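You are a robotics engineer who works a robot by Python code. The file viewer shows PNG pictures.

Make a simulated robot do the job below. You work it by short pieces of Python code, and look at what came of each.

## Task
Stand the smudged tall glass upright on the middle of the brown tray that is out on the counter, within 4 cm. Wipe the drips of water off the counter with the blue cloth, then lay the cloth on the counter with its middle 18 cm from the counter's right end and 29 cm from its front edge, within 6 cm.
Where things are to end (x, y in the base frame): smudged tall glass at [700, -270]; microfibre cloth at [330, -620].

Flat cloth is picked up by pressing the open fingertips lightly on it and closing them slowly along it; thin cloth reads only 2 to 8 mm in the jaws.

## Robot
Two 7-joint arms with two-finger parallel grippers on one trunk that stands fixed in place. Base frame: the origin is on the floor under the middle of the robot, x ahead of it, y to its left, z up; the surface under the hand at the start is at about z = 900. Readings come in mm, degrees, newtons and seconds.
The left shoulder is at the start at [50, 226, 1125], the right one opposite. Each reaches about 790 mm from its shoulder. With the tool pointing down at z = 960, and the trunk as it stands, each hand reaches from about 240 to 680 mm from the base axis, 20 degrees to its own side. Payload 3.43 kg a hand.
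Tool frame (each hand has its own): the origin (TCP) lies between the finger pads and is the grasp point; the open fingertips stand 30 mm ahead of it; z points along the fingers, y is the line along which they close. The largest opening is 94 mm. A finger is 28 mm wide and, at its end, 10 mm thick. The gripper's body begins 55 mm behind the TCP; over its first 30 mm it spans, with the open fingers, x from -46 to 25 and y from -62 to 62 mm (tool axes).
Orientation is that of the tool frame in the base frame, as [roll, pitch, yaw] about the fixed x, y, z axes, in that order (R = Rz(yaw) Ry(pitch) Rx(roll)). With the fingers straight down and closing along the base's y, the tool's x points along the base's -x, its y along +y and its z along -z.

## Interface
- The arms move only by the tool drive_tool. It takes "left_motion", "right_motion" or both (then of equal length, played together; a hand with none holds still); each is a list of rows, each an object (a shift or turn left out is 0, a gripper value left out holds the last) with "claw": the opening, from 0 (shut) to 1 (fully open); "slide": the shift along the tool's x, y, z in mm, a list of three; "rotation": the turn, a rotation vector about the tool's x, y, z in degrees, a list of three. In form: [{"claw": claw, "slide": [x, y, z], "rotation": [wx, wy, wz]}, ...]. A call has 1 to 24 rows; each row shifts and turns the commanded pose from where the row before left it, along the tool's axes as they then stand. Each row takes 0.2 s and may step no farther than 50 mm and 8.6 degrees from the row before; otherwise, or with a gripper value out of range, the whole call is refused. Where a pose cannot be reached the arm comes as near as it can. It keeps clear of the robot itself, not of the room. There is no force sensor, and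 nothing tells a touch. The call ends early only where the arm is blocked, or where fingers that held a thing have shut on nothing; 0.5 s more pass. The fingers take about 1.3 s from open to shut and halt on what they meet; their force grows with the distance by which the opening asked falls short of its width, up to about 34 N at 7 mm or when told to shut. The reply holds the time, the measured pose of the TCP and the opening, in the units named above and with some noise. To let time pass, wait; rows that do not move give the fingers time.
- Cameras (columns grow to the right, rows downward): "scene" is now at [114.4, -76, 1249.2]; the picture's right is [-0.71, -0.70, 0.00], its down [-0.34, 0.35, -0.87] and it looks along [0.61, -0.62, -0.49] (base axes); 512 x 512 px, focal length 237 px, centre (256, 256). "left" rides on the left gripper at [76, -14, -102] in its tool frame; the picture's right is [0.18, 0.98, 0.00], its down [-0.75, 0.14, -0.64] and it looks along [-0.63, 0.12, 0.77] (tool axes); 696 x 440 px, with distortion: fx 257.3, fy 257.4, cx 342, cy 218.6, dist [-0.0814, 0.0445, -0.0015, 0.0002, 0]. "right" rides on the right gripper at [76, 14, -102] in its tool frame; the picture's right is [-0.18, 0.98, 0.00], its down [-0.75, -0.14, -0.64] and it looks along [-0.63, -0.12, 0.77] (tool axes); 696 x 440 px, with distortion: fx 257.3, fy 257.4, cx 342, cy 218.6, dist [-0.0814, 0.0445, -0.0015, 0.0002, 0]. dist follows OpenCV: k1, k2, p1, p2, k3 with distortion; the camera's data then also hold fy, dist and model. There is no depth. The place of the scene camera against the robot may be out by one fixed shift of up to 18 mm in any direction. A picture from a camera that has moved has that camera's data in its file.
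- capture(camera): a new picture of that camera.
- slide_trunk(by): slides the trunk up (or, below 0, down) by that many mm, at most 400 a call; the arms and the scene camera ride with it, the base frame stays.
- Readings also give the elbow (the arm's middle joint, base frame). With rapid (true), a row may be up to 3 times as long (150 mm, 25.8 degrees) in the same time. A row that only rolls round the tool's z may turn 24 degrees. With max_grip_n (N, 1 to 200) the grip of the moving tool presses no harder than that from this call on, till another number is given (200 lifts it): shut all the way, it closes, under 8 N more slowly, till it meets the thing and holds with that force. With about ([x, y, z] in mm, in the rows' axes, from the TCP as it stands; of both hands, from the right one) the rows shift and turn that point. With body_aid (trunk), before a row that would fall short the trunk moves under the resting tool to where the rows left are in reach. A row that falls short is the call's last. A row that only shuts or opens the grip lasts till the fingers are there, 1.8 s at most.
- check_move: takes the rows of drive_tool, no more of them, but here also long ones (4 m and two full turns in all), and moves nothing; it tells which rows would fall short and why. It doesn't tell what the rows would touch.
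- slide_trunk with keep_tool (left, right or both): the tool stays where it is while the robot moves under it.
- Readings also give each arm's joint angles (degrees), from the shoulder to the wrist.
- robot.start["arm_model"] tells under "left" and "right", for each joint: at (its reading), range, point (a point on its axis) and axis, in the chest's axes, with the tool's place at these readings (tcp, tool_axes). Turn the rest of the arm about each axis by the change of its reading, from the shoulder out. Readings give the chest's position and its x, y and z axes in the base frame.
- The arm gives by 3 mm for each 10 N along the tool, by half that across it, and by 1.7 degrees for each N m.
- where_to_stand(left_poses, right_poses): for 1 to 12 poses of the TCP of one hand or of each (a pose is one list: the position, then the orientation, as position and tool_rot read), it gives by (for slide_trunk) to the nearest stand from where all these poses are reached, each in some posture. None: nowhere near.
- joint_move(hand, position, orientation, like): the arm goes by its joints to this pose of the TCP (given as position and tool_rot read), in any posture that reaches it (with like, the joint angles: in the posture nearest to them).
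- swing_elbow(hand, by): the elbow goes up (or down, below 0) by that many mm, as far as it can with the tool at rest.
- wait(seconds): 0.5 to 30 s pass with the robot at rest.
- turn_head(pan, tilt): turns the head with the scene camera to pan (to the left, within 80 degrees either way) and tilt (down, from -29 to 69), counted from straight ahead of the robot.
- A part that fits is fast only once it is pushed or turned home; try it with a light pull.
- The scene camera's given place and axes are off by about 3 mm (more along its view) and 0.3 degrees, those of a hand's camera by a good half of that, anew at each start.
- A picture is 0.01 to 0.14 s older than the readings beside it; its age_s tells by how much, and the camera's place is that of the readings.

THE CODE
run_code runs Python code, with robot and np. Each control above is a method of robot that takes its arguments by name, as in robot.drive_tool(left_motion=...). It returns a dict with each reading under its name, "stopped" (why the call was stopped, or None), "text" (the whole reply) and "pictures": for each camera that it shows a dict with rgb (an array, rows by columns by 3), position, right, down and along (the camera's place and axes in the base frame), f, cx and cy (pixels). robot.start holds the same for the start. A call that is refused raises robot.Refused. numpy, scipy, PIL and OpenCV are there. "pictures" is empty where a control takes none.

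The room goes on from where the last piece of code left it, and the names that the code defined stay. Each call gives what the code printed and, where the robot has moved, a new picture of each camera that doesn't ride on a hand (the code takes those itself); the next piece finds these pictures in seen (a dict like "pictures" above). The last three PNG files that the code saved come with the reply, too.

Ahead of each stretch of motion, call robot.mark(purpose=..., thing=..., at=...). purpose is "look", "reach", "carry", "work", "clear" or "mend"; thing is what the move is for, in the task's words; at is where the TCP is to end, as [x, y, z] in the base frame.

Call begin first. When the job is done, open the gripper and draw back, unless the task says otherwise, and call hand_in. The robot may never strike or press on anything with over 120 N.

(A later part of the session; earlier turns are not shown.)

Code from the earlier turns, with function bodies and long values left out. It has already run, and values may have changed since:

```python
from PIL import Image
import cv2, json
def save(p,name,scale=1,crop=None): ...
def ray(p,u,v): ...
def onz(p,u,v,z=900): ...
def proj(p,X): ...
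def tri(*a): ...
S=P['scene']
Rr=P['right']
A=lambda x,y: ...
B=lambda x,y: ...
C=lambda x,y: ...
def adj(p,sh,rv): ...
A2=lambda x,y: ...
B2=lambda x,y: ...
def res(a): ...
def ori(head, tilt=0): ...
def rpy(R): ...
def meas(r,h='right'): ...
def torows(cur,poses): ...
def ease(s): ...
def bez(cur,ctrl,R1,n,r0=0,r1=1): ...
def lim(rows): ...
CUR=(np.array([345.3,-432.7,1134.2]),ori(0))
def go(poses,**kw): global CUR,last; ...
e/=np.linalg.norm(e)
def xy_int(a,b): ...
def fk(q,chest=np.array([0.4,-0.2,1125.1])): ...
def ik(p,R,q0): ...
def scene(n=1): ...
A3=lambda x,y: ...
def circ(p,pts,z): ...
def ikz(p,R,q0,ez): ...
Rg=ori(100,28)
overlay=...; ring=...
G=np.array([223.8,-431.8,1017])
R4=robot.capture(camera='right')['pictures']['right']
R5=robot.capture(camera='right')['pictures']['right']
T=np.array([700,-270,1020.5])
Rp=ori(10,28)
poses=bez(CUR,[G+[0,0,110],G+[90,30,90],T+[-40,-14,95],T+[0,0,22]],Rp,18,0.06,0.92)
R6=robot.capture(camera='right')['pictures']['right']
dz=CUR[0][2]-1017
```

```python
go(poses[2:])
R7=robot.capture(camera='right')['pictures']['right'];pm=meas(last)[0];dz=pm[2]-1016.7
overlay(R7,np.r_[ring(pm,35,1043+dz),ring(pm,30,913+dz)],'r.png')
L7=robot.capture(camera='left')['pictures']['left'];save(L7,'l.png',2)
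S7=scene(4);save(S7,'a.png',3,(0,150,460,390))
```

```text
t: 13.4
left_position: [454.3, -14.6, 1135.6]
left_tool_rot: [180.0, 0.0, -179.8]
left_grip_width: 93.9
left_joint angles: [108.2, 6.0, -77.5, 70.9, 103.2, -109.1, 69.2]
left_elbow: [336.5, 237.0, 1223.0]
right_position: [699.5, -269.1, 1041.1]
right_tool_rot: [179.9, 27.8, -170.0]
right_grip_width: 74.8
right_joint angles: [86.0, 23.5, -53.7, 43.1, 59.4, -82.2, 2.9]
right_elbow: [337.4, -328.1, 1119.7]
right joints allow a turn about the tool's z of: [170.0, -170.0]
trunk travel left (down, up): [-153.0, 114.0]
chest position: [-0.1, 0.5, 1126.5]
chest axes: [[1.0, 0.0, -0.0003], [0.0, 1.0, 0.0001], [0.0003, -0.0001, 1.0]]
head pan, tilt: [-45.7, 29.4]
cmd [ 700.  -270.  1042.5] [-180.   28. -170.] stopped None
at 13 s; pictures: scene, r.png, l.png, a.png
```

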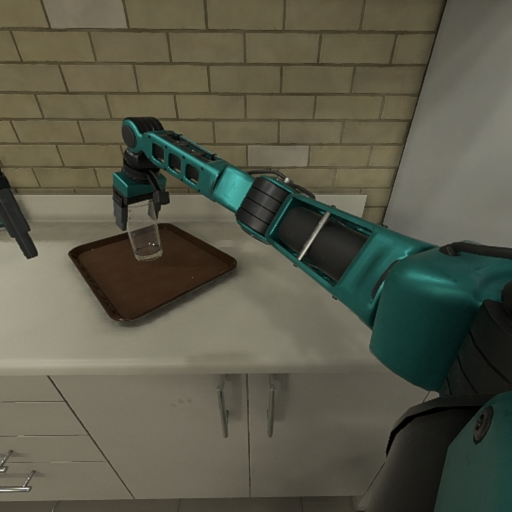

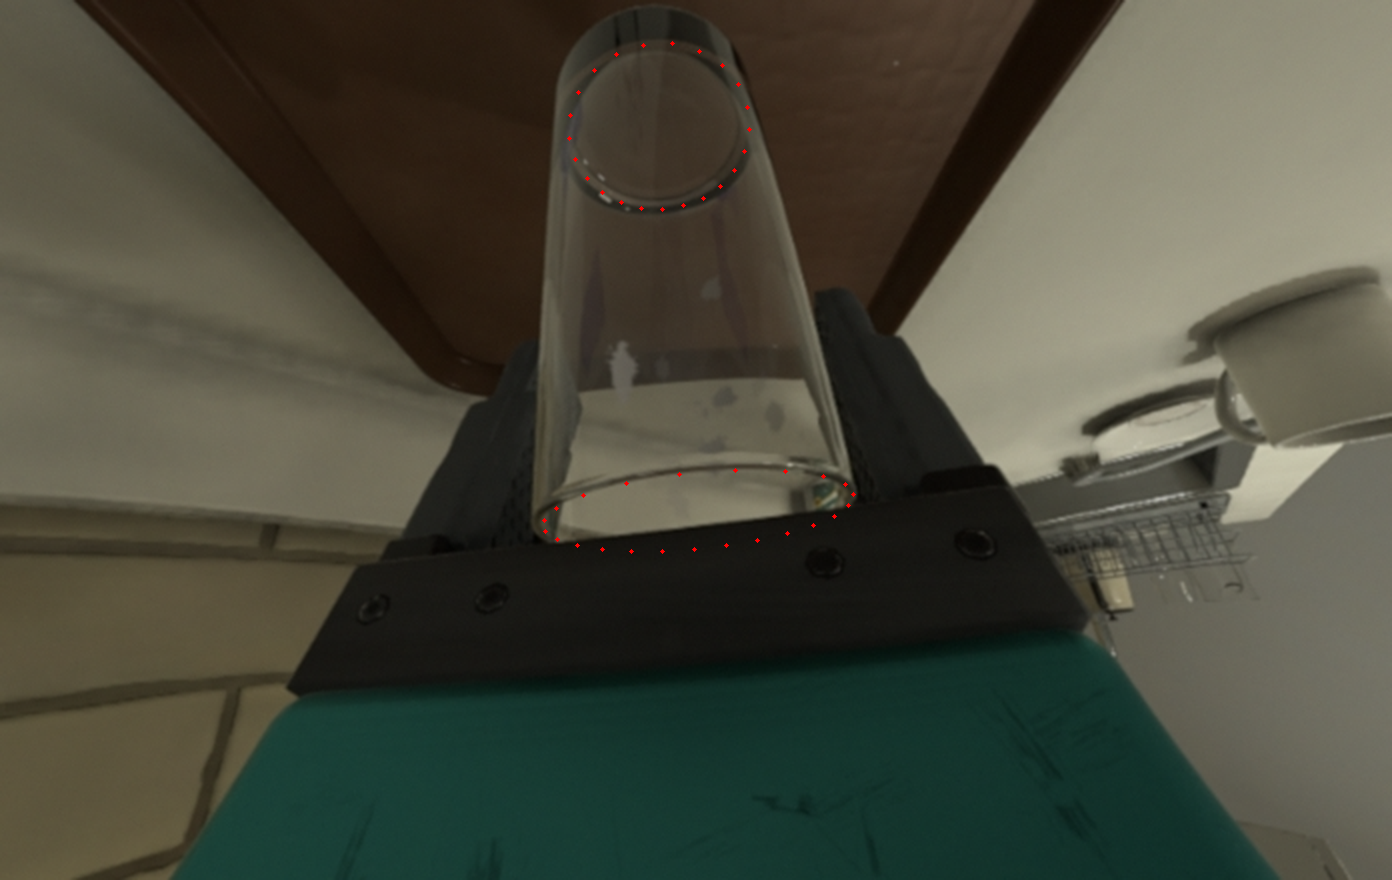

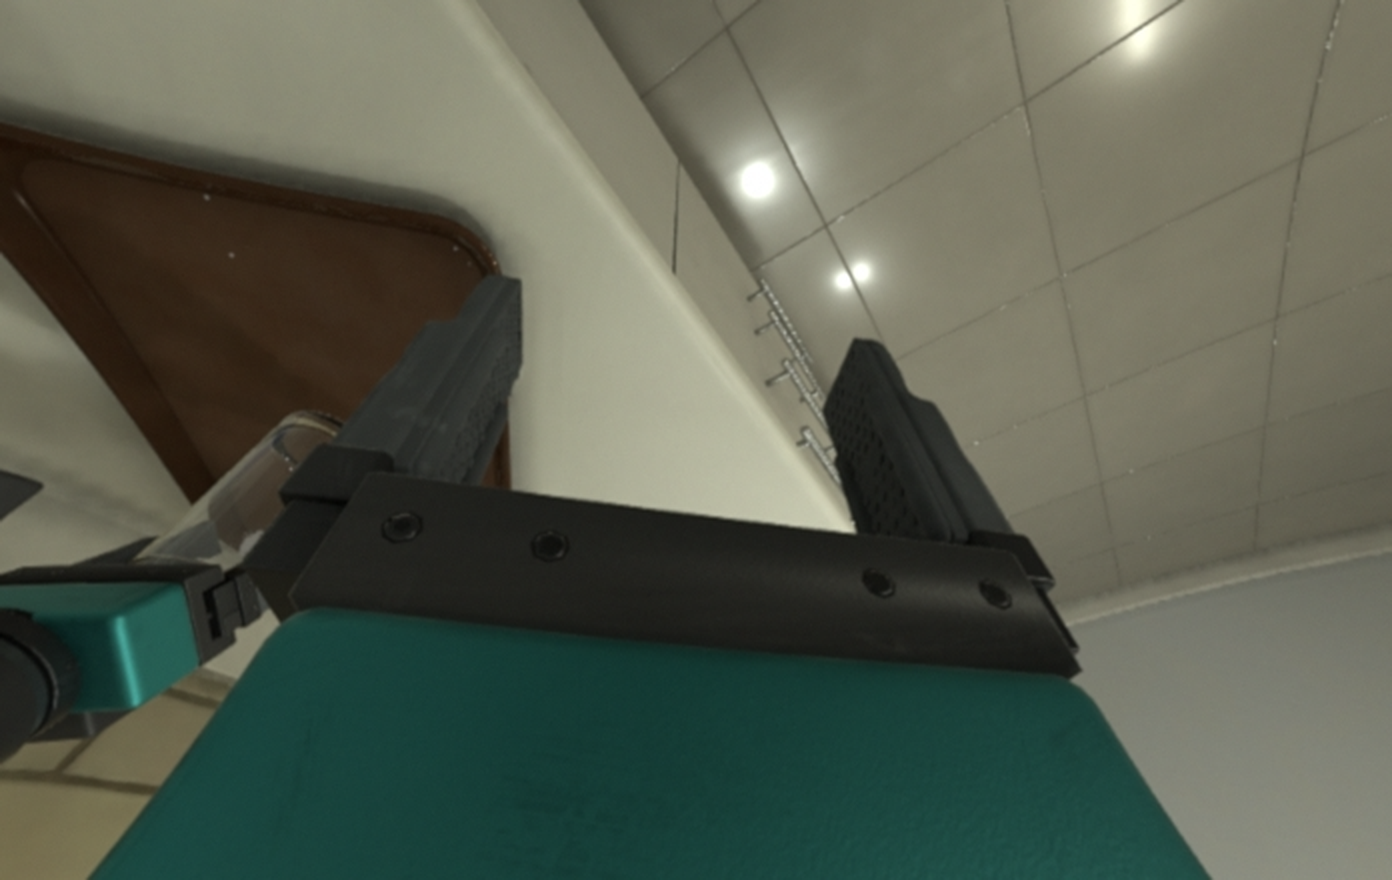

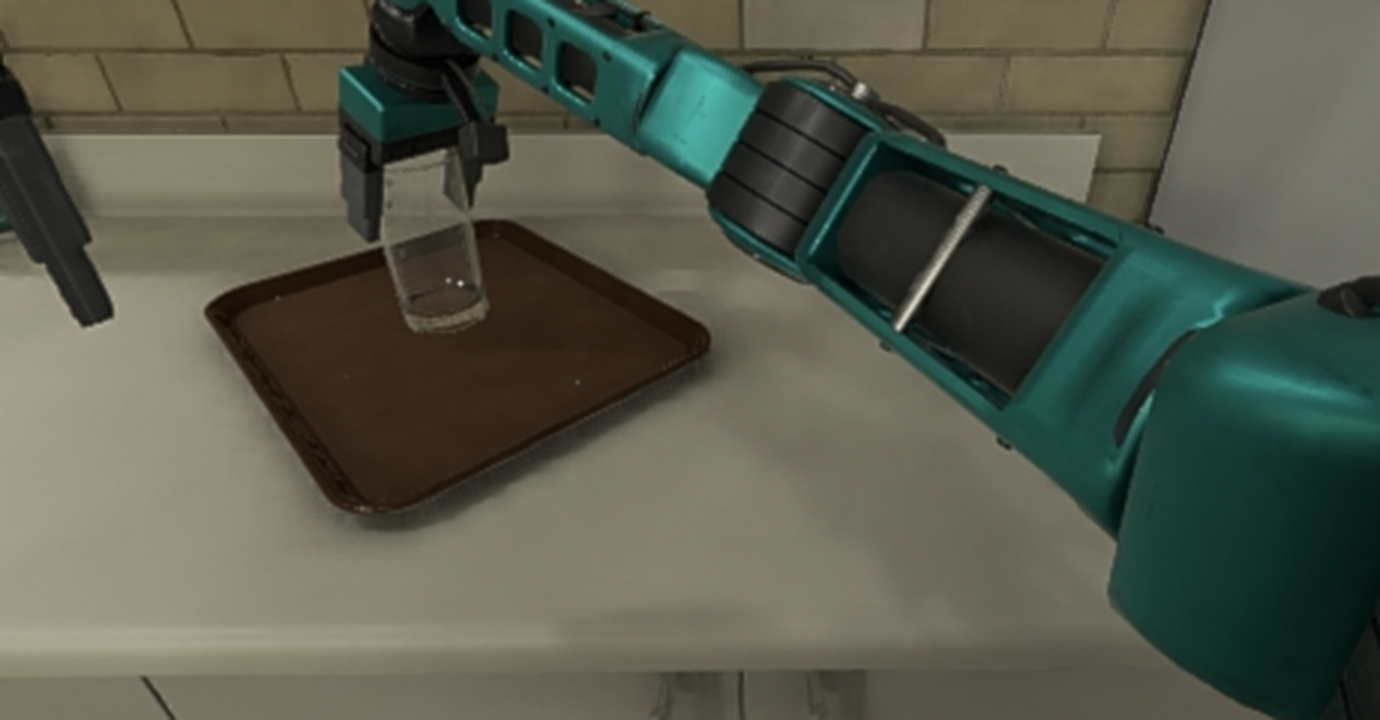

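```python
go([([700,-270,z],Rp) for z in(1034,1027,1023,1020.5,1019)])
R8=robot.capture(camera='right')['pictures']['right'];pm=meas(last)[0];dz=pm[2]-1016.7
overlay(R8,np.r_[ring(pm,35,1043+dz),ring(pm,30,913+dz)],'r.png')
```

```text
t: 14.6
left_position: [454.3, -14.5, 1135.6]
left_tool_rot: [180.0, 0.0, -179.8]
left_grip_width: 93.9
left_joint angles: [108.2, 6.0, -77.5, 70.9, 103.2, -109.1, 69.2]
left_elbow: [336.5, 237.0, 1223.0]
right_position: [700.0, -268.8, 1019.5]
right_tool_rot: [179.9, 27.9, -169.9]
right_grip_width: 74.8
right_joint angles: [83.4, 24.0, -53.5, 44.3, 59.0, -80.3, 3.3]
right_elbow: [335.3, -334.6, 1107.6]
right joints allow a turn about the tool's z of: [170.0, -170.0]
trunk travel left (down, up): [-153.0, 114.0]
chest position: [-0.1, 0.6, 1126.5]
chest axes: [[1.0, 0.0, -0.0002], [0.0, 1.0, 0.0001], [0.0002, -0.0001, 1.0]]
head pan, tilt: [-45.7, 29.4]
cmd [ 700. -270. 1019.] [-180.   28. -170.] stopped None
at 15 s; pictures: scene, r.png
```

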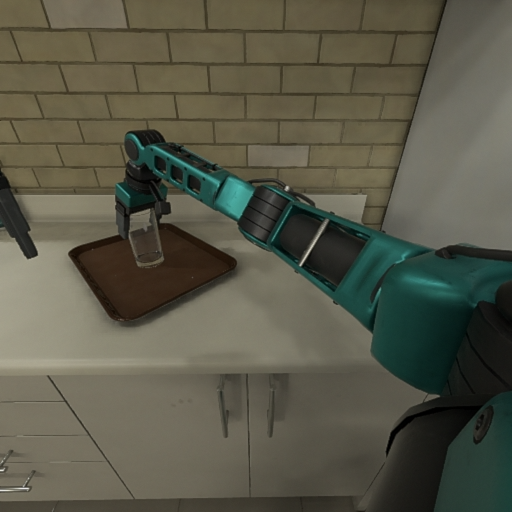

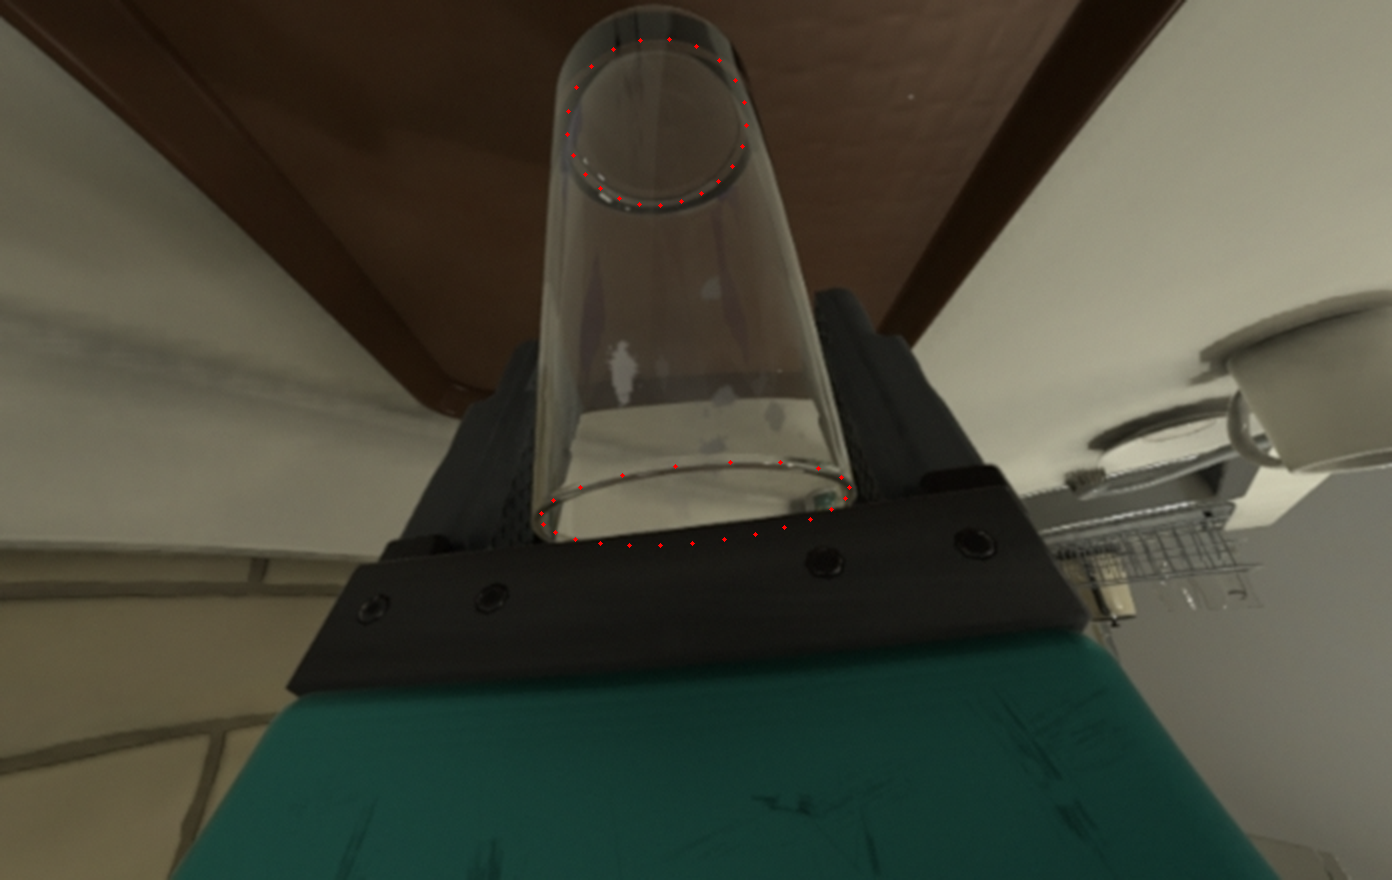

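```python
def bright(p,g=0.6): 
    q=dict(p);q['rgb']=np.clip(255*(np.asarray(p['rgb'],float)/160)**g,0,255);return q
save(bright(Rr,0.9),'a.png',7,(55,35,195,205))
save(bright(S,0.9),'b.png',16,(328,222,392,274))
def topview(p,name,z,x0,x1,y0,y1,k=3,grid=50):
    xs=np.arange(x1,x0,-1/k);ys=np.arange(y1,y0,-1/k)
    X,Y=np.meshgrid(xs,ys,indexing='ij');uv=proj(p,np.c_[X.ravel(),Y.ravel(),np.full(X.size,z)])-0.5
    im=cv2.remap(np.asarray(p['rgb']).astype(np.uint8),uv[:,0].reshape(X.shape).astype('f'),uv[:,1].reshape(X.shape).astype('f'),cv2.INTER_CUBIC)
    for x in range(int(np.ceil(x0/grid))*grid,x1,grid):
        cv2.putText(im,str(x),(0,int((x1-x)*k)),0,.5,(255,255,0))
        for y in range(int(np.ceil(y0/grid))*grid,y1,grid):
            cv2.drawMarker(im,(int((y1-y)*k),int((x1-x)*k)),(255,255,0),0,7);cv2.putText(im,str(y),(int((y1-y)*k)-18,14),0,.5,(255,255,0))
    Image.fromarray(im).save(name)
topview(bright(Rr,.9),'c.png',918,200,480,-880,-580)
```

```text
at 15 s; pictures: a.png, b.png, c.png
```

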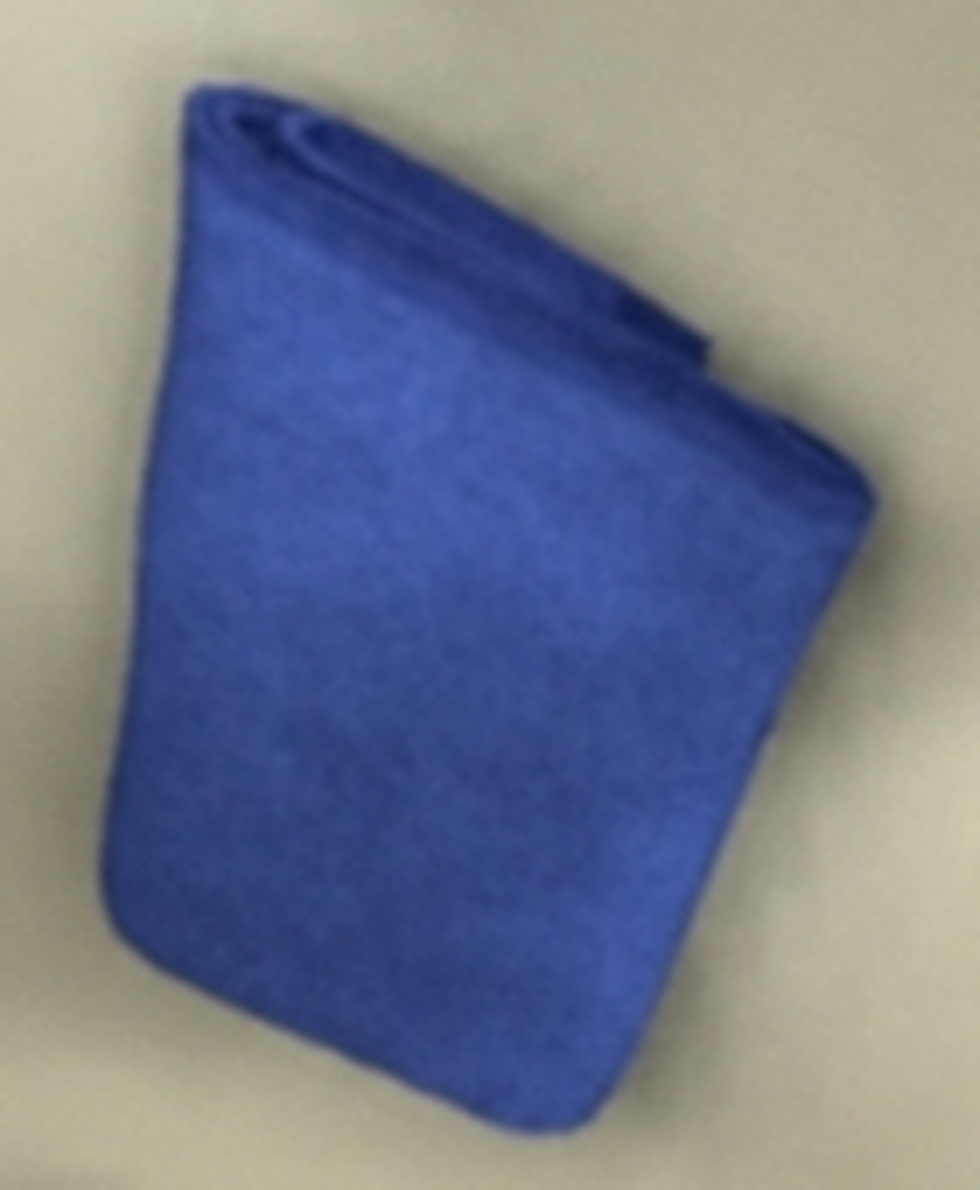

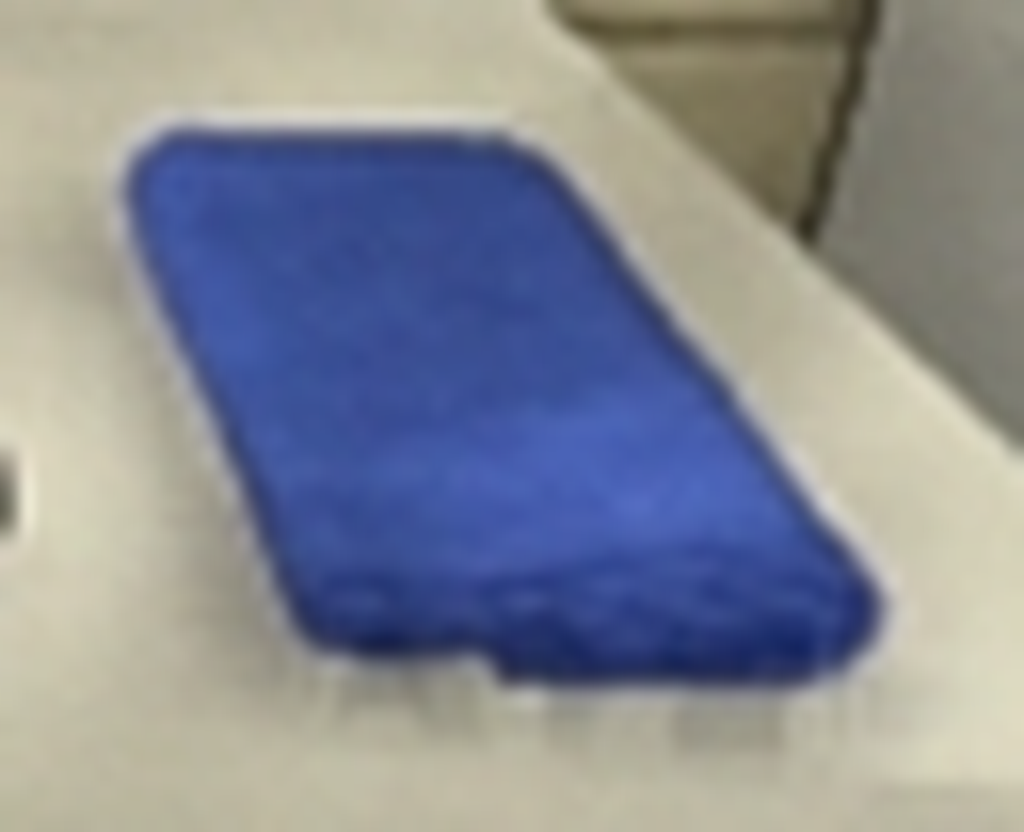

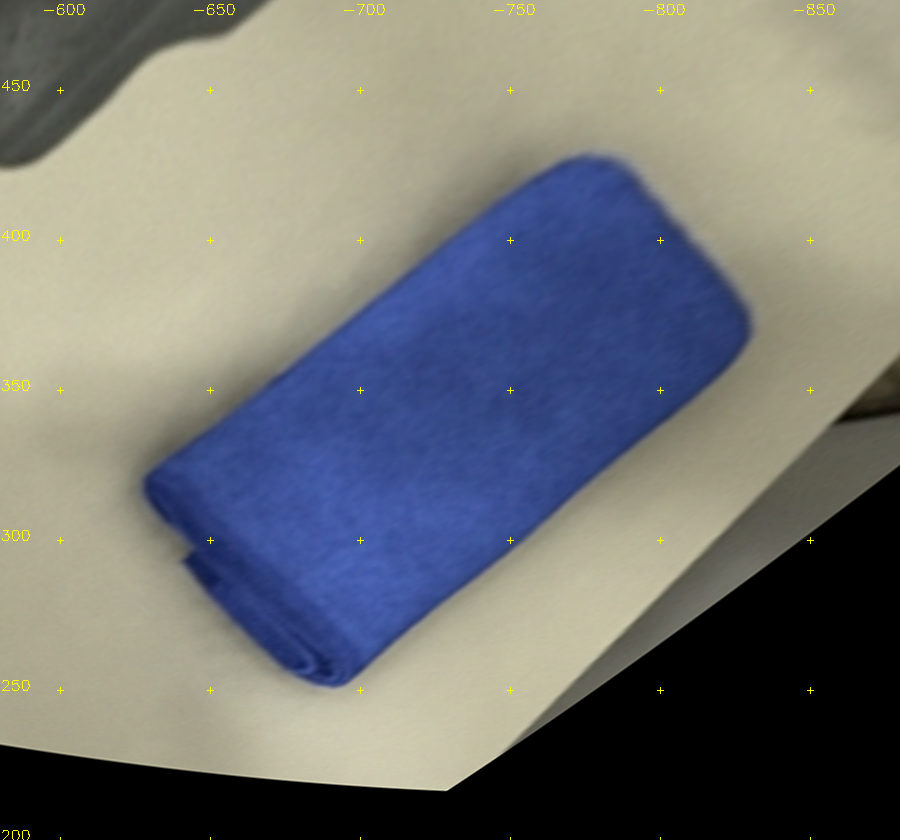

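```python
Cc=np.array([336.,-723,935]);Rc=ori(-51,0)
preC=Cc+[-6,8,75]
zt=Rp[:,2]
p1=[(CUR[0]+np.array([-np.cos(np.radians(10)),-np.sin(np.radians(10)),0])*a+[0,0,b],Rp) for a,b in[(10,14),(28,36),(52,58)]]
p2=bez(p1[-1],[p1[-1][0]+[-70,-12,55],[430,-600,1100],preC+[0,15,60],preC],Rc,17,0.03,0.9)
poses=p1+p2
print(np.array([p[0] for p in poses]),lim(torows(CUR,poses)))
print(robot.check_move(right_motion=torows(CUR,poses+[(Cc,Rc),(Cc+[5,-7,0],Rc)]))['text'])
q=np.array(last['right_joint angles'])
for p,R in poses+[(Cc,Rc)]+bez((Cc,Rc),[[210,-497,935]],Rc,5):
    q,er=ik(p,R,q);el=fk(q)[2][3];print(q.round(),round(er,1),el,round(el@e))
```

```text
[[ 690.2 -271.7 1033. ]
 [ 672.4 -274.9 1055. ]
 [ 648.8 -279.  1077. ]
 [ 633.3 -285.9 1086.9]
 [ 615.1 -301.1 1094.6]
 [ 595.5 -322.5 1099.9]
 [ 574.9 -348.6 1103.1]
 [ 553.4 -378.2 1104.6]
 [ 531.3 -410.3 1104.5]
 [ 508.7 -444.2 1103.1]
 [ 485.9 -479.1 1100.3]
 [ 463.  -514.3 1096.3]
 [ 440.4 -549.1 1091.2]
 [ 418.2 -582.8 1084.8]
 [ 397.  -614.6 1077.1]
 [ 377.1 -643.9 1067.9]
 [ 359.1 -669.8 1057. ]
 [ 344.  -691.4 1043.7]
 [ 333.5 -707.1 1027.5]
 [ 330.  -715.  1010. ]] (np.float64(42.17340788933235), np.float64(5.620748526664397))
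every row is in reach
[ 84.  26. -53.  49.  59. -83.   5.] 0.0 [ 329.6 -345.6 1105.6] -10
[ 84.  29. -52.  56.  60. -87.   8.] 0.0 [ 322.5 -361.4 1108.3] -26
[ 84.  33. -51.  64.  62. -91.  11.] 0.0 [ 312.8 -379.4 1110.3] -46
[ 84.  36. -50.  68.  63. -94.  13.] 0.0 [ 305.4 -391.5 1110.5] -59
[ 84.  39. -49.  72.  64. -97.  16.] 0.0 [ 296.3 -404.7 1111.5] -75
[  83.   42.  -48.   75.   65. -100.   19.] 0.0 [ 284.6 -419.9 1111.8] -94
[  83.   46.  -47.   77.   67. -103.   22.] 0.0 [ 270.4 -435.8 1111.9] -115
[  82.   51.  -46.   79.   68. -106.   24.] 0.0 [ 254.1 -451.6 1112. ] -138
[  82.   55.  -45.   80.   70. -108.   26.] 0.0 [ 236.1 -466.7 1112.3] -161
[  81.   59.  -44.   80.   71. -110.   27.] 0.0 [ 217.2 -480.2 1113.1] -184
[  80.   64.  -43.   79.   72. -112.   28.] 0.0 [ 198.  -491.8 1114.5] -206
[  80.   67.  -43.   77.   73. -113.   28.] 0.0 [ 179.9 -501.2 1116.2] -226
[  79.   71.  -43.   74.   73. -114.   27.] 0.0 [ 163.8 -508.2 1118.3] -242
[  79.   74.  -43.   70.   72. -115.   25.] 0.0 [ 150.4 -513.3 1120.9] -255
[  81.   76.  -46.   65.   71. -115.   24.] 0.0 [ 139.8 -516.8 1124.5] -265
[  81.   77.  -47.   59.   69. -115.   22.] 0.0 [ 134.1 -518.5 1126.3] -270
[  82.   77.  -48.   54.   67. -115.   19.] 0.0 [ 132.3 -519.  1127.1] -272
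[  82.   78.  -49.   49.   65. -113.   16.] 0.0 [ 129.6 -519.7 1126.8] -274
[  80.   79.  -49.   46.   66. -110.   13.] 0.0 [ 124.6 -521.1 1124.9] -279
[  77.   80.  -50.   45.   68. -107.   12.] 0.0 [ 121.8 -521.7 1121.7] -281
[ 65.  79. -52.  41.  77. -95.  11.] 0.0 [ 122.6 -520.8 1104.5] -280
[ 58.  90. -59.  62.  90. -90.  22.] 0.0 [  68.7 -529.7 1126. ] -325
[ 58. 102. -66.  82.  97. -83.  33.] 0.0 [  17.4 -526.9 1155.8] -359
[ 58. 111. -70. 101.  99. -79.  42.] 0.0 [ -24.6 -515.8 1179.6] -381
[ 59. 118. -72. 115.  99. -75.  49.] 0.0 [ -55.5 -502.4 1195.7] -393
[ 60. 123. -73. 124.  98. -74.  54.] 0.0 [ -73.7 -492.2 1204.6] -399
at 15 s; pictures: scene
```

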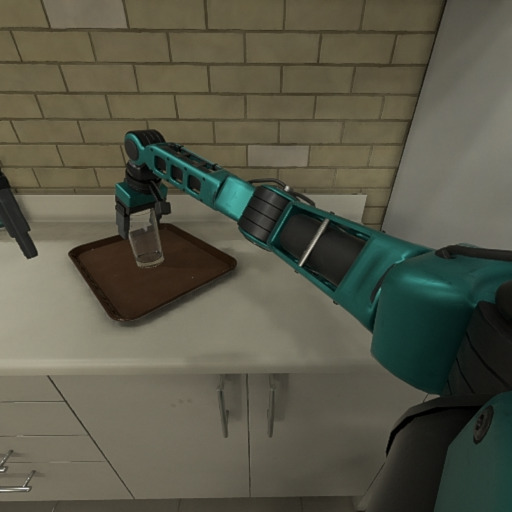

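```python
p2=bez(p1[-1],[p1[-1][0]+[-65,-11,40],[430,-600,1050],preC+[-2,18,40],preC],Rc,16,0.04,0.92)
print(lim(torows(CUR,p1+p2)))
robot.mark(purpose='clear',thing='smudged tall glass',at=p1[-1][0].tolist())
go([(CUR[0],CUR[1],1)])
if last['right_grip_width']>90:
    go(p1)
    robot.mark(purpose='reach',thing='blue cloth',at=Cc.tolist())
    go(p2)
    R9=robot.capture(camera='right')['pictures']['right'];save(bright(R9,.9),'r.png',2)
    S9=scene(4);save(S9,'a.png',3,(0,150,460,390))
    topview(bright(R9,.9),'c.png',918,200,480,-880,-580)
```

```text
(np.float64(43.460908009382415), np.float64(5.89051245648458))
t: 15.4
left_position: [454.1, -14.5, 1135.7]
left_tool_rot: [180.0, 0.0, -179.8]
left_grip_width: 93.9
left_joint angles: [108.2, 6.0, -77.5, 70.9, 103.2, -109.1, 69.2]
left_elbow: [336.5, 237.0, 1223.0]
right_position: [699.4, -268.8, 1019.7]
right_tool_rot: [179.8, 27.9, -169.9]
right_grip_width: 94.2
right_joint angles: [83.3, 24.1, -53.5, 44.4, 58.9, -80.2, 3.3]
right_elbow: [332.5, -335.4, 1103.8]
right joints allow a turn about the tool's z of: [170.0, -170.0]
trunk travel left (down, up): [-153.0, 114.0]
chest position: [-0.3, 0.6, 1126.5]
chest axes: [[1.0, 0.0, 0.0], [0.0, 1.0, 0.0], [0.0, 0.0, 1.0]]
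head pan, tilt: [-45.7, 29.4]
cmd [ 700. -270. 1019.] [-180.   28. -170.] stopped None
t: 17.0
left_position: [454.1, -14.5, 1135.7]
left_tool_rot: [180.0, 0.0, -179.8]
left_grip_width: 93.9
left_joint angles: [108.3, 5.9, -77.4, 70.7, 103.2, -109.2, 69.1]
left_elbow: [338.6, 238.0, 1226.3]
right_position: [648.2, -278.5, 1075.1]
right_tool_rot: [179.8, 27.9, -169.9]
right_grip_width: 94.2
right_joint angles: [85.0, 34.0, -53.8, 63.7, 63.7, -90.2, 11.8]
right_elbow: [311.3, -383.0, 1113.4]
right joints allow a turn about the tool's z of: [210.0, -180.0]
trunk travel left (down, up): [-153.0, 114.0]
chest position: [0.2, -0.2, 1125.4]
chest axes: [[1.0, 0.0, 0.0], [0.0, 1.0, 0.0], [0.0, 0.0, 1.0]]
head pan, tilt: [-45.7, 29.4]
cmd [ 648.8 -279.  1077. ] [-180.   28. -170.] stopped None
t: 20.7
left_position: [454.0, -14.4, 1135.8]
left_tool_rot: [180.0, 0.0, -179.8]
left_grip_width: 93.9
left_joint angles: [108.2, 6.0, -77.5, 70.9, 103.2, -109.1, 69.2]
left_elbow: [339.2, 239.2, 1224.9]
right_position: [331.6, -713.7, 1011.0]
right_tool_rot: [-180.0, -0.2, 129.1]
right_grip_width: 94.2
right_joint angles: [73.6, 79.0, -45.1, 44.6, 66.6, -107.5, 11.6]
right_elbow: [122.2, -520.0, 1118.2]
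right joints allow a turn about the tool's z of: [160.0, -180.0]
trunk travel left (down, up): [-153.0, 114.0]
chest position: [0.0, 0.1, 1125.5]
chest axes: [[1.0, 0.0, 0.0001], [0.0, 1.0, -0.0001], [-0.0001, 0.0001, 1.0]]
head pan, tilt: [-45.7, 29.4]
cmd [ 330. -715. 1010.] [180.  -0. 129.] stopped None
at 21 s; pictures: scene, r.png, a.png, c.png
```

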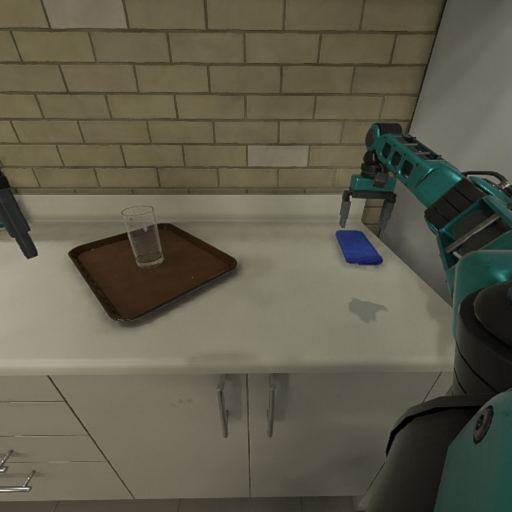

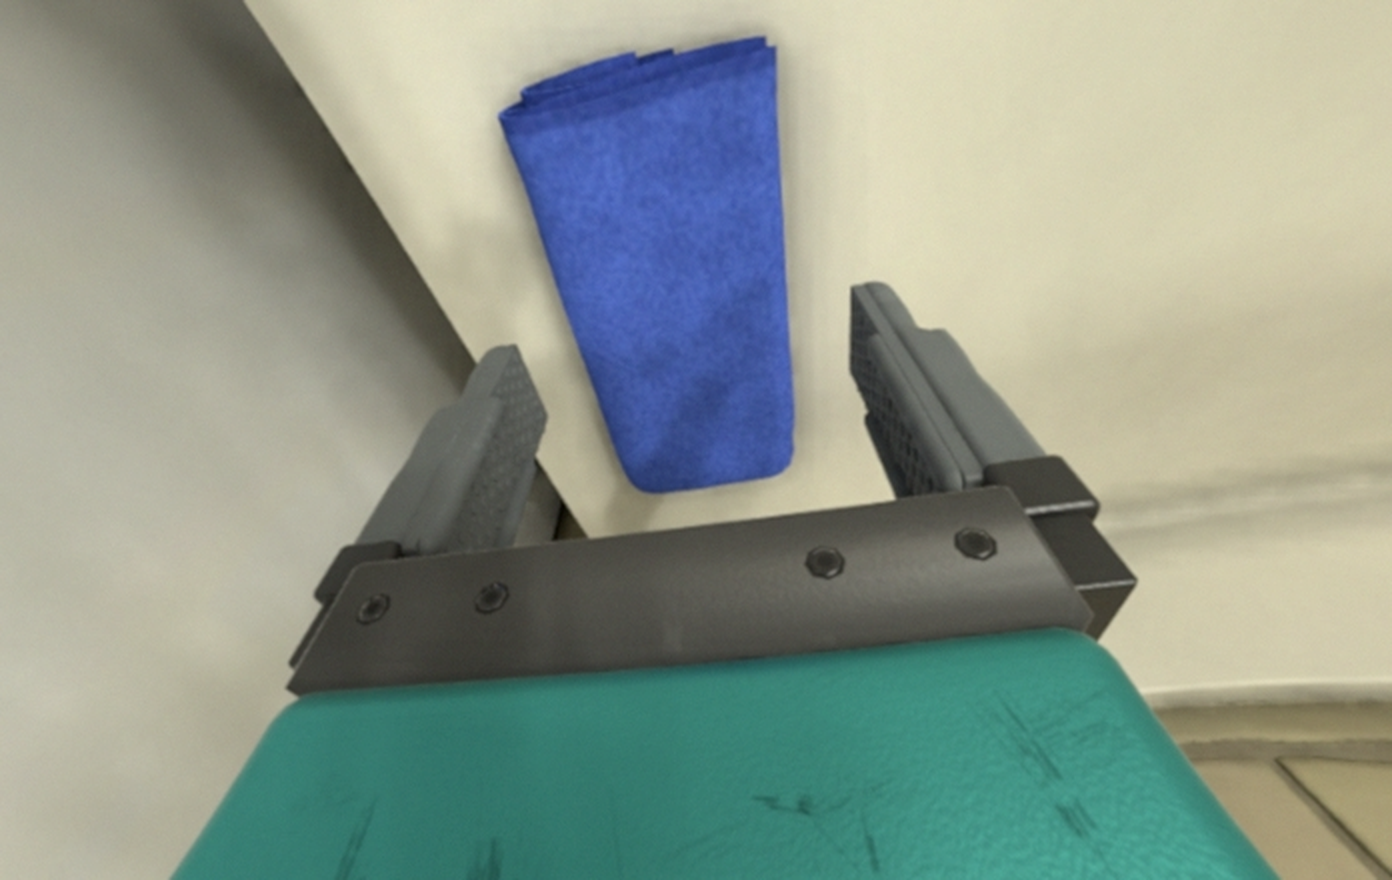

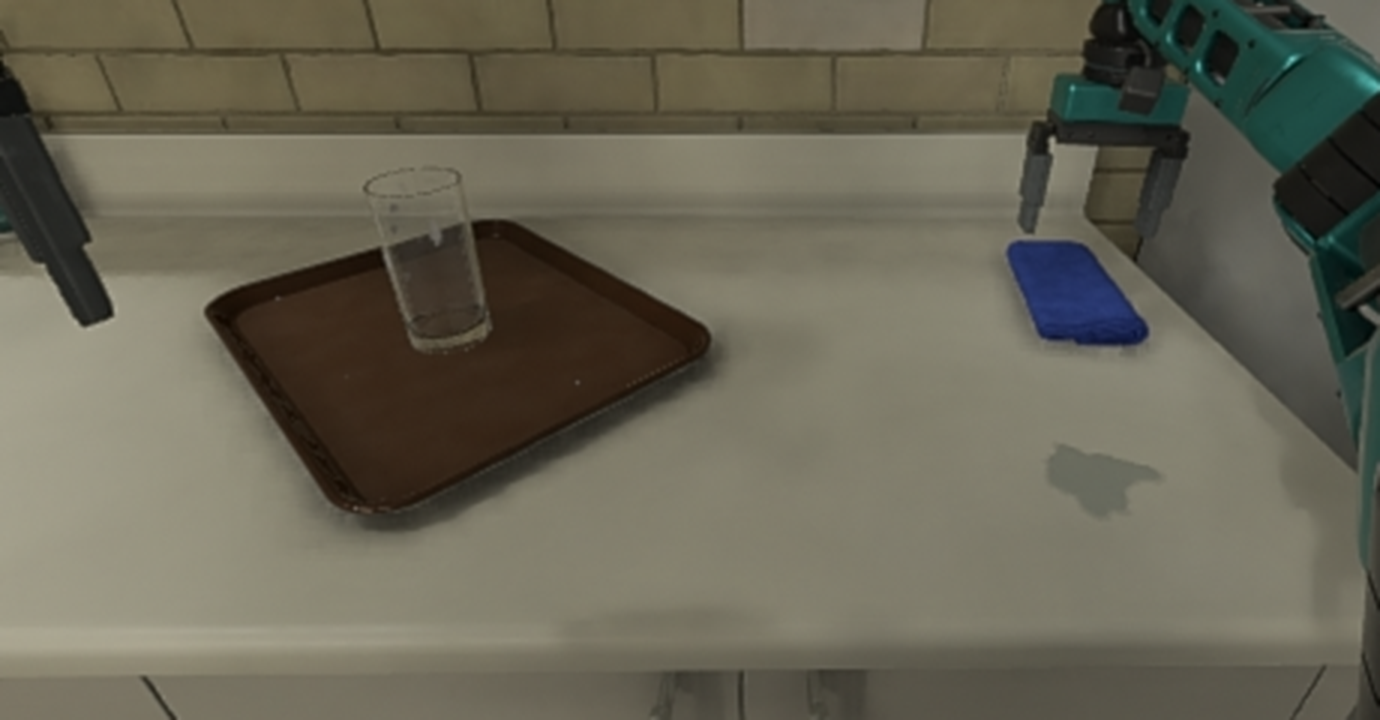

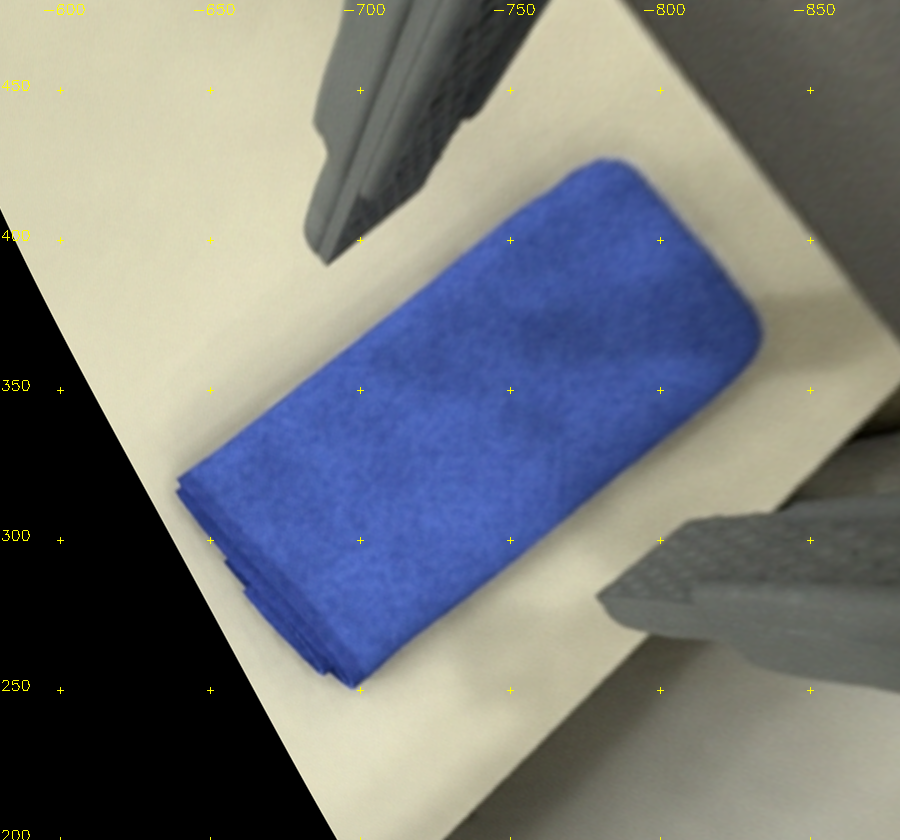

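```python
def bluemask(p):
    a=np.asarray(p['rgb'],float);return ((a[...,2]-a[...,0])>18).astype(np.uint8)
def contour(p):
    cs,_=cv2.findContours(cv2.resize(((lambda a:a[...,2]-a[...,0])(np.asarray(p['rgb'],'f'))),None,fx=4,fy=4).__gt__(18).astype(np.uint8),cv2.RETR_EXTERNAL,cv2.CHAIN_APPROX_NONE)
    return (max(cs,key=cv2.contourArea)[:,0]+.5)/4
u=np.array([np.cos(np.radians(-51)),np.sin(np.radians(-51)),0]);w=np.array([-u[1],u[0],0])
pm=meas(last)[0]
for nm,p in(('R9',R9),('R0',Rr)):
  for z in(908,915,922):
    X=np.array([onz(p,*c,z) for c in contour(p)[::3]])-pm;a,b=X@u,X@w
    print(nm,z,'len',a.min().round(),a.max().round(),[(s,b[abs(a-s)<3].min().round(1).item(),b[abs(a-s)<3].max().round(1).item()) for s in(-50,-25,0,20,40,70,95)])
print(tri((R9,775/2,45/2),(Rr,55+876/7,35+503/7)),tri((R9,500/2,115/2),(Rr,55+188/7,35+100/7)),tri((R9,673/2,49/2),(Rr,55+708/7,35+337/7)))
topview(bright(S9,1),'a.png',900,80,420,-700,-300)
```

```text
Traceback (most recent call last):
  File "code23", line 12, in <module>
    print(nm,z,'len',a.min().round(),a.max().round(),[(s,b[abs(a-s)<3].min().round(1).item(),b[abs(a-s)<3].max().round(1).item()) for s in(-50,-25,0,20,40,70,95)])
                                                         ~~~~~~~~~~~~~~~~~^^
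ValueError: zero-size array to reduction operation minimum which has no identity
at 21 s; pictures: none, as the robot has not moved
```

```python
print(R9['rgb'][130,330],R9['rgb'][130,420],Rr['rgb'][120,120],Rr['rgb'][120,200])
def contour(p,th=10):
    a=np.asarray(p['rgb'],np.float32);m=(cv2.resize(a[...,2]-a[...,0],None,fx=4,fy=4)>th)&(cv2.resize(a[...,2]-a[...,1],None,fx=4,fy=4)>6)
    cs,_=cv2.findContours(m.astype(np.uint8),cv2.RETR_EXTERNAL,cv2.CHAIN_APPROX_NONE)
    return (max(cs,key=cv2.contourArea)[:,0]+.5)/4
for nm,p in(('R9',R9),('R0',Rr)):
  for z in(908,915,922):
    X=np.array([onz(p,*c,z) for c in contour(p)[::3]])-pm;a,b=X@u,X@w
    print(nm,z,'len',a.min().round(),a.max().round(),[(s,b[abs(a-s)<3].min().round(1).item(),b[abs(a-s)<3].max().round(1).item()) for s in(-50,-25,0,20,40,70,90)])
print(tri((R9,775/2,45/2),(Rr,55+876/7,35+503/7)),tri((R9,500/2,115/2),(Rr,55+188/7,35+100/7)),tri((R9,673/2,49/2),(Rr,55+708/7,35+337/7)))
topview(bright(S9,1),'a.png',900,80,420,-700,-300)
```

```text
[ 38  51 104] [134 131 112] [30 42 86] [105 101  85]
R9 908 len -72.0 131.0 [(-50, -56.7, 39.5), (-25, -56.5, 39.1), (0, -57.3, 38.8), (20, -57.5, 38.6), (40, -57.0, 38.3), (70, -57.1, 38.6), (90, -57.3, 38.4)]
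R9 915 len -72.0 124.0 [(-50, -54.3, 38.6), (-25, -54.3, 38.2), (0, -55.0, 37.8), (20, -55.0, 37.6), (40, -54.6, 37.3), (70, -54.7, 37.7), (90, -54.8, 37.0)]
R9 922 len -72.0 117.0 [(-50, -52.0, 37.6), (-25, -52.0, 37.2), (0, -52.7, 36.9), (20, -52.6, 36.7), (40, -52.2, 36.5), (70, -52.5, 36.7), (90, -52.3, 35.4)]
R0 908 len -76.0 132.0 [(-50, -56.1, 43.2), (-25, -55.4, 42.0), (0, -55.9, 41.8), (20, -56.2, 41.7), (40, -55.2, 41.3), (70, -54.8, 41.3), (90, -54.9, 40.9)]
R0 915 len -80.0 123.0 [(-50, -51.9, 44.8), (-25, -51.3, 44.0), (0, -52.0, 43.8), (20, -51.9, 43.7), (40, -50.9, 43.4), (70, -50.7, 43.2), (90, -50.8, 42.2)]
R0 922 len -84.0 114.0 [(-50, -47.4, 46.5), (-25, -47.3, 45.9), (0, -47.9, 45.9), (20, -47.5, 45.6), (40, -46.7, 45.5), (70, -46.7, 45.1), (90, -46.5, 43.0)]
(array([ 322.9, -638. ,  903.2]), [0.8, 0.8]) (array([ 251.3, -697.4,  915.5]), [0.9, 0.9]) (array([ 293.6, -655.3,  896.8]), [0.5, 0.5])
at 21 s; pictures: a.png
```

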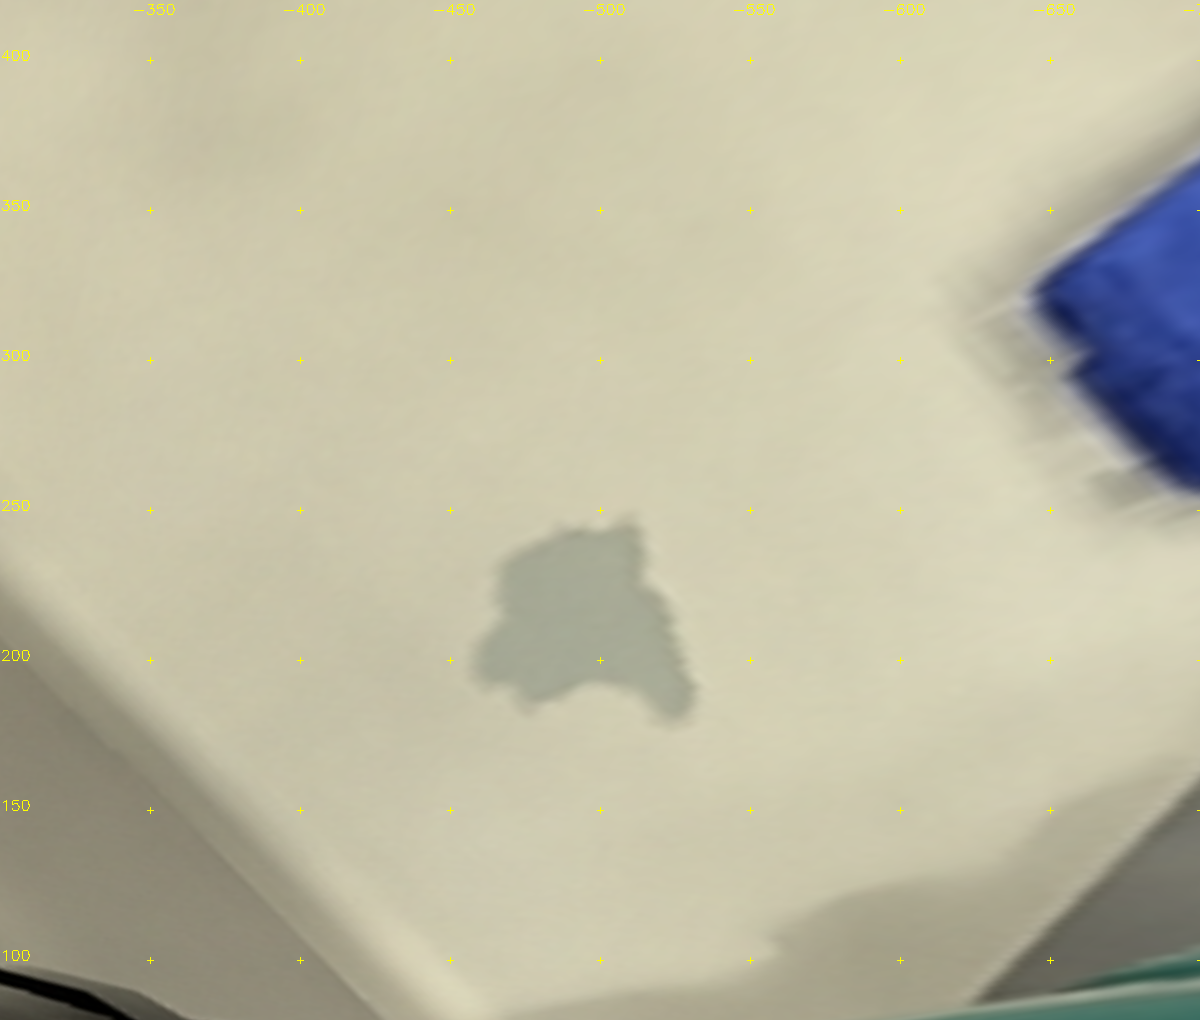

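```python
Cc=np.array([339.5,-738,950]);Rc=ori(39,0)
n=11;poses=[(p,ori(-51+90*(i+1)/n)) for i,(p,_) in enumerate(bez(CUR,[Cc+[0,0,38],Cc+[0,0,13]],Rc,n))]+[(Cc+[0,0,6],Rc),(Cc,Rc)]
ck=robot.check_move(right_motion=torows(CUR,poses+[(Cc-[0,0,20],Rc)]));print(ck['text'])
if ck['text'].startswith('every row'):
    robot.mark(purpose='reach',thing='blue cloth',at=[339.5,-738,940])
    go(poses)
    R10=robot.capture(camera='right')['pictures']['right'];save(bright(R10,.9),'r.png',2)
    save(bright(scene(2),.9),'a.png',8,(310,190,430,290))
```

```text
every row is in reach
t: 24.2
left_position: [454.1, -14.5, 1135.7]
left_tool_rot: [180.0, 0.0, -179.8]
left_grip_width: 93.9
left_joint angles: [108.2, 6.0, -77.5, 70.8, 103.2, -109.1, 69.2]
left_elbow: [339.2, 239.2, 1224.9]
right_position: [339.5, -739.5, 949.4]
right_tool_rot: [179.9, 0.0, -140.9]
right_grip_width: 94.2
right_joint angles: [73.1, 72.3, -47.0, 28.4, 63.8, -97.9, -86.6]
right_elbow: [156.3, -510.9, 1111.2]
right joints allow a turn about the tool's z of: [260.0, -80.0]
trunk travel left (down, up): [-153.0, 114.0]
chest position: [0.1, -0.0, 1125.5]
chest axes: [[1.0, 0.0, 0.0], [0.0, 1.0, 0.0001], [0.0, -0.0001, 1.0]]
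head pan, tilt: [-45.7, 29.4]
cmd [ 339.5 -738.   950. ] [ 180.    0. -141.] stopped None
at 24 s; pictures: scene, r.png, a.png
```

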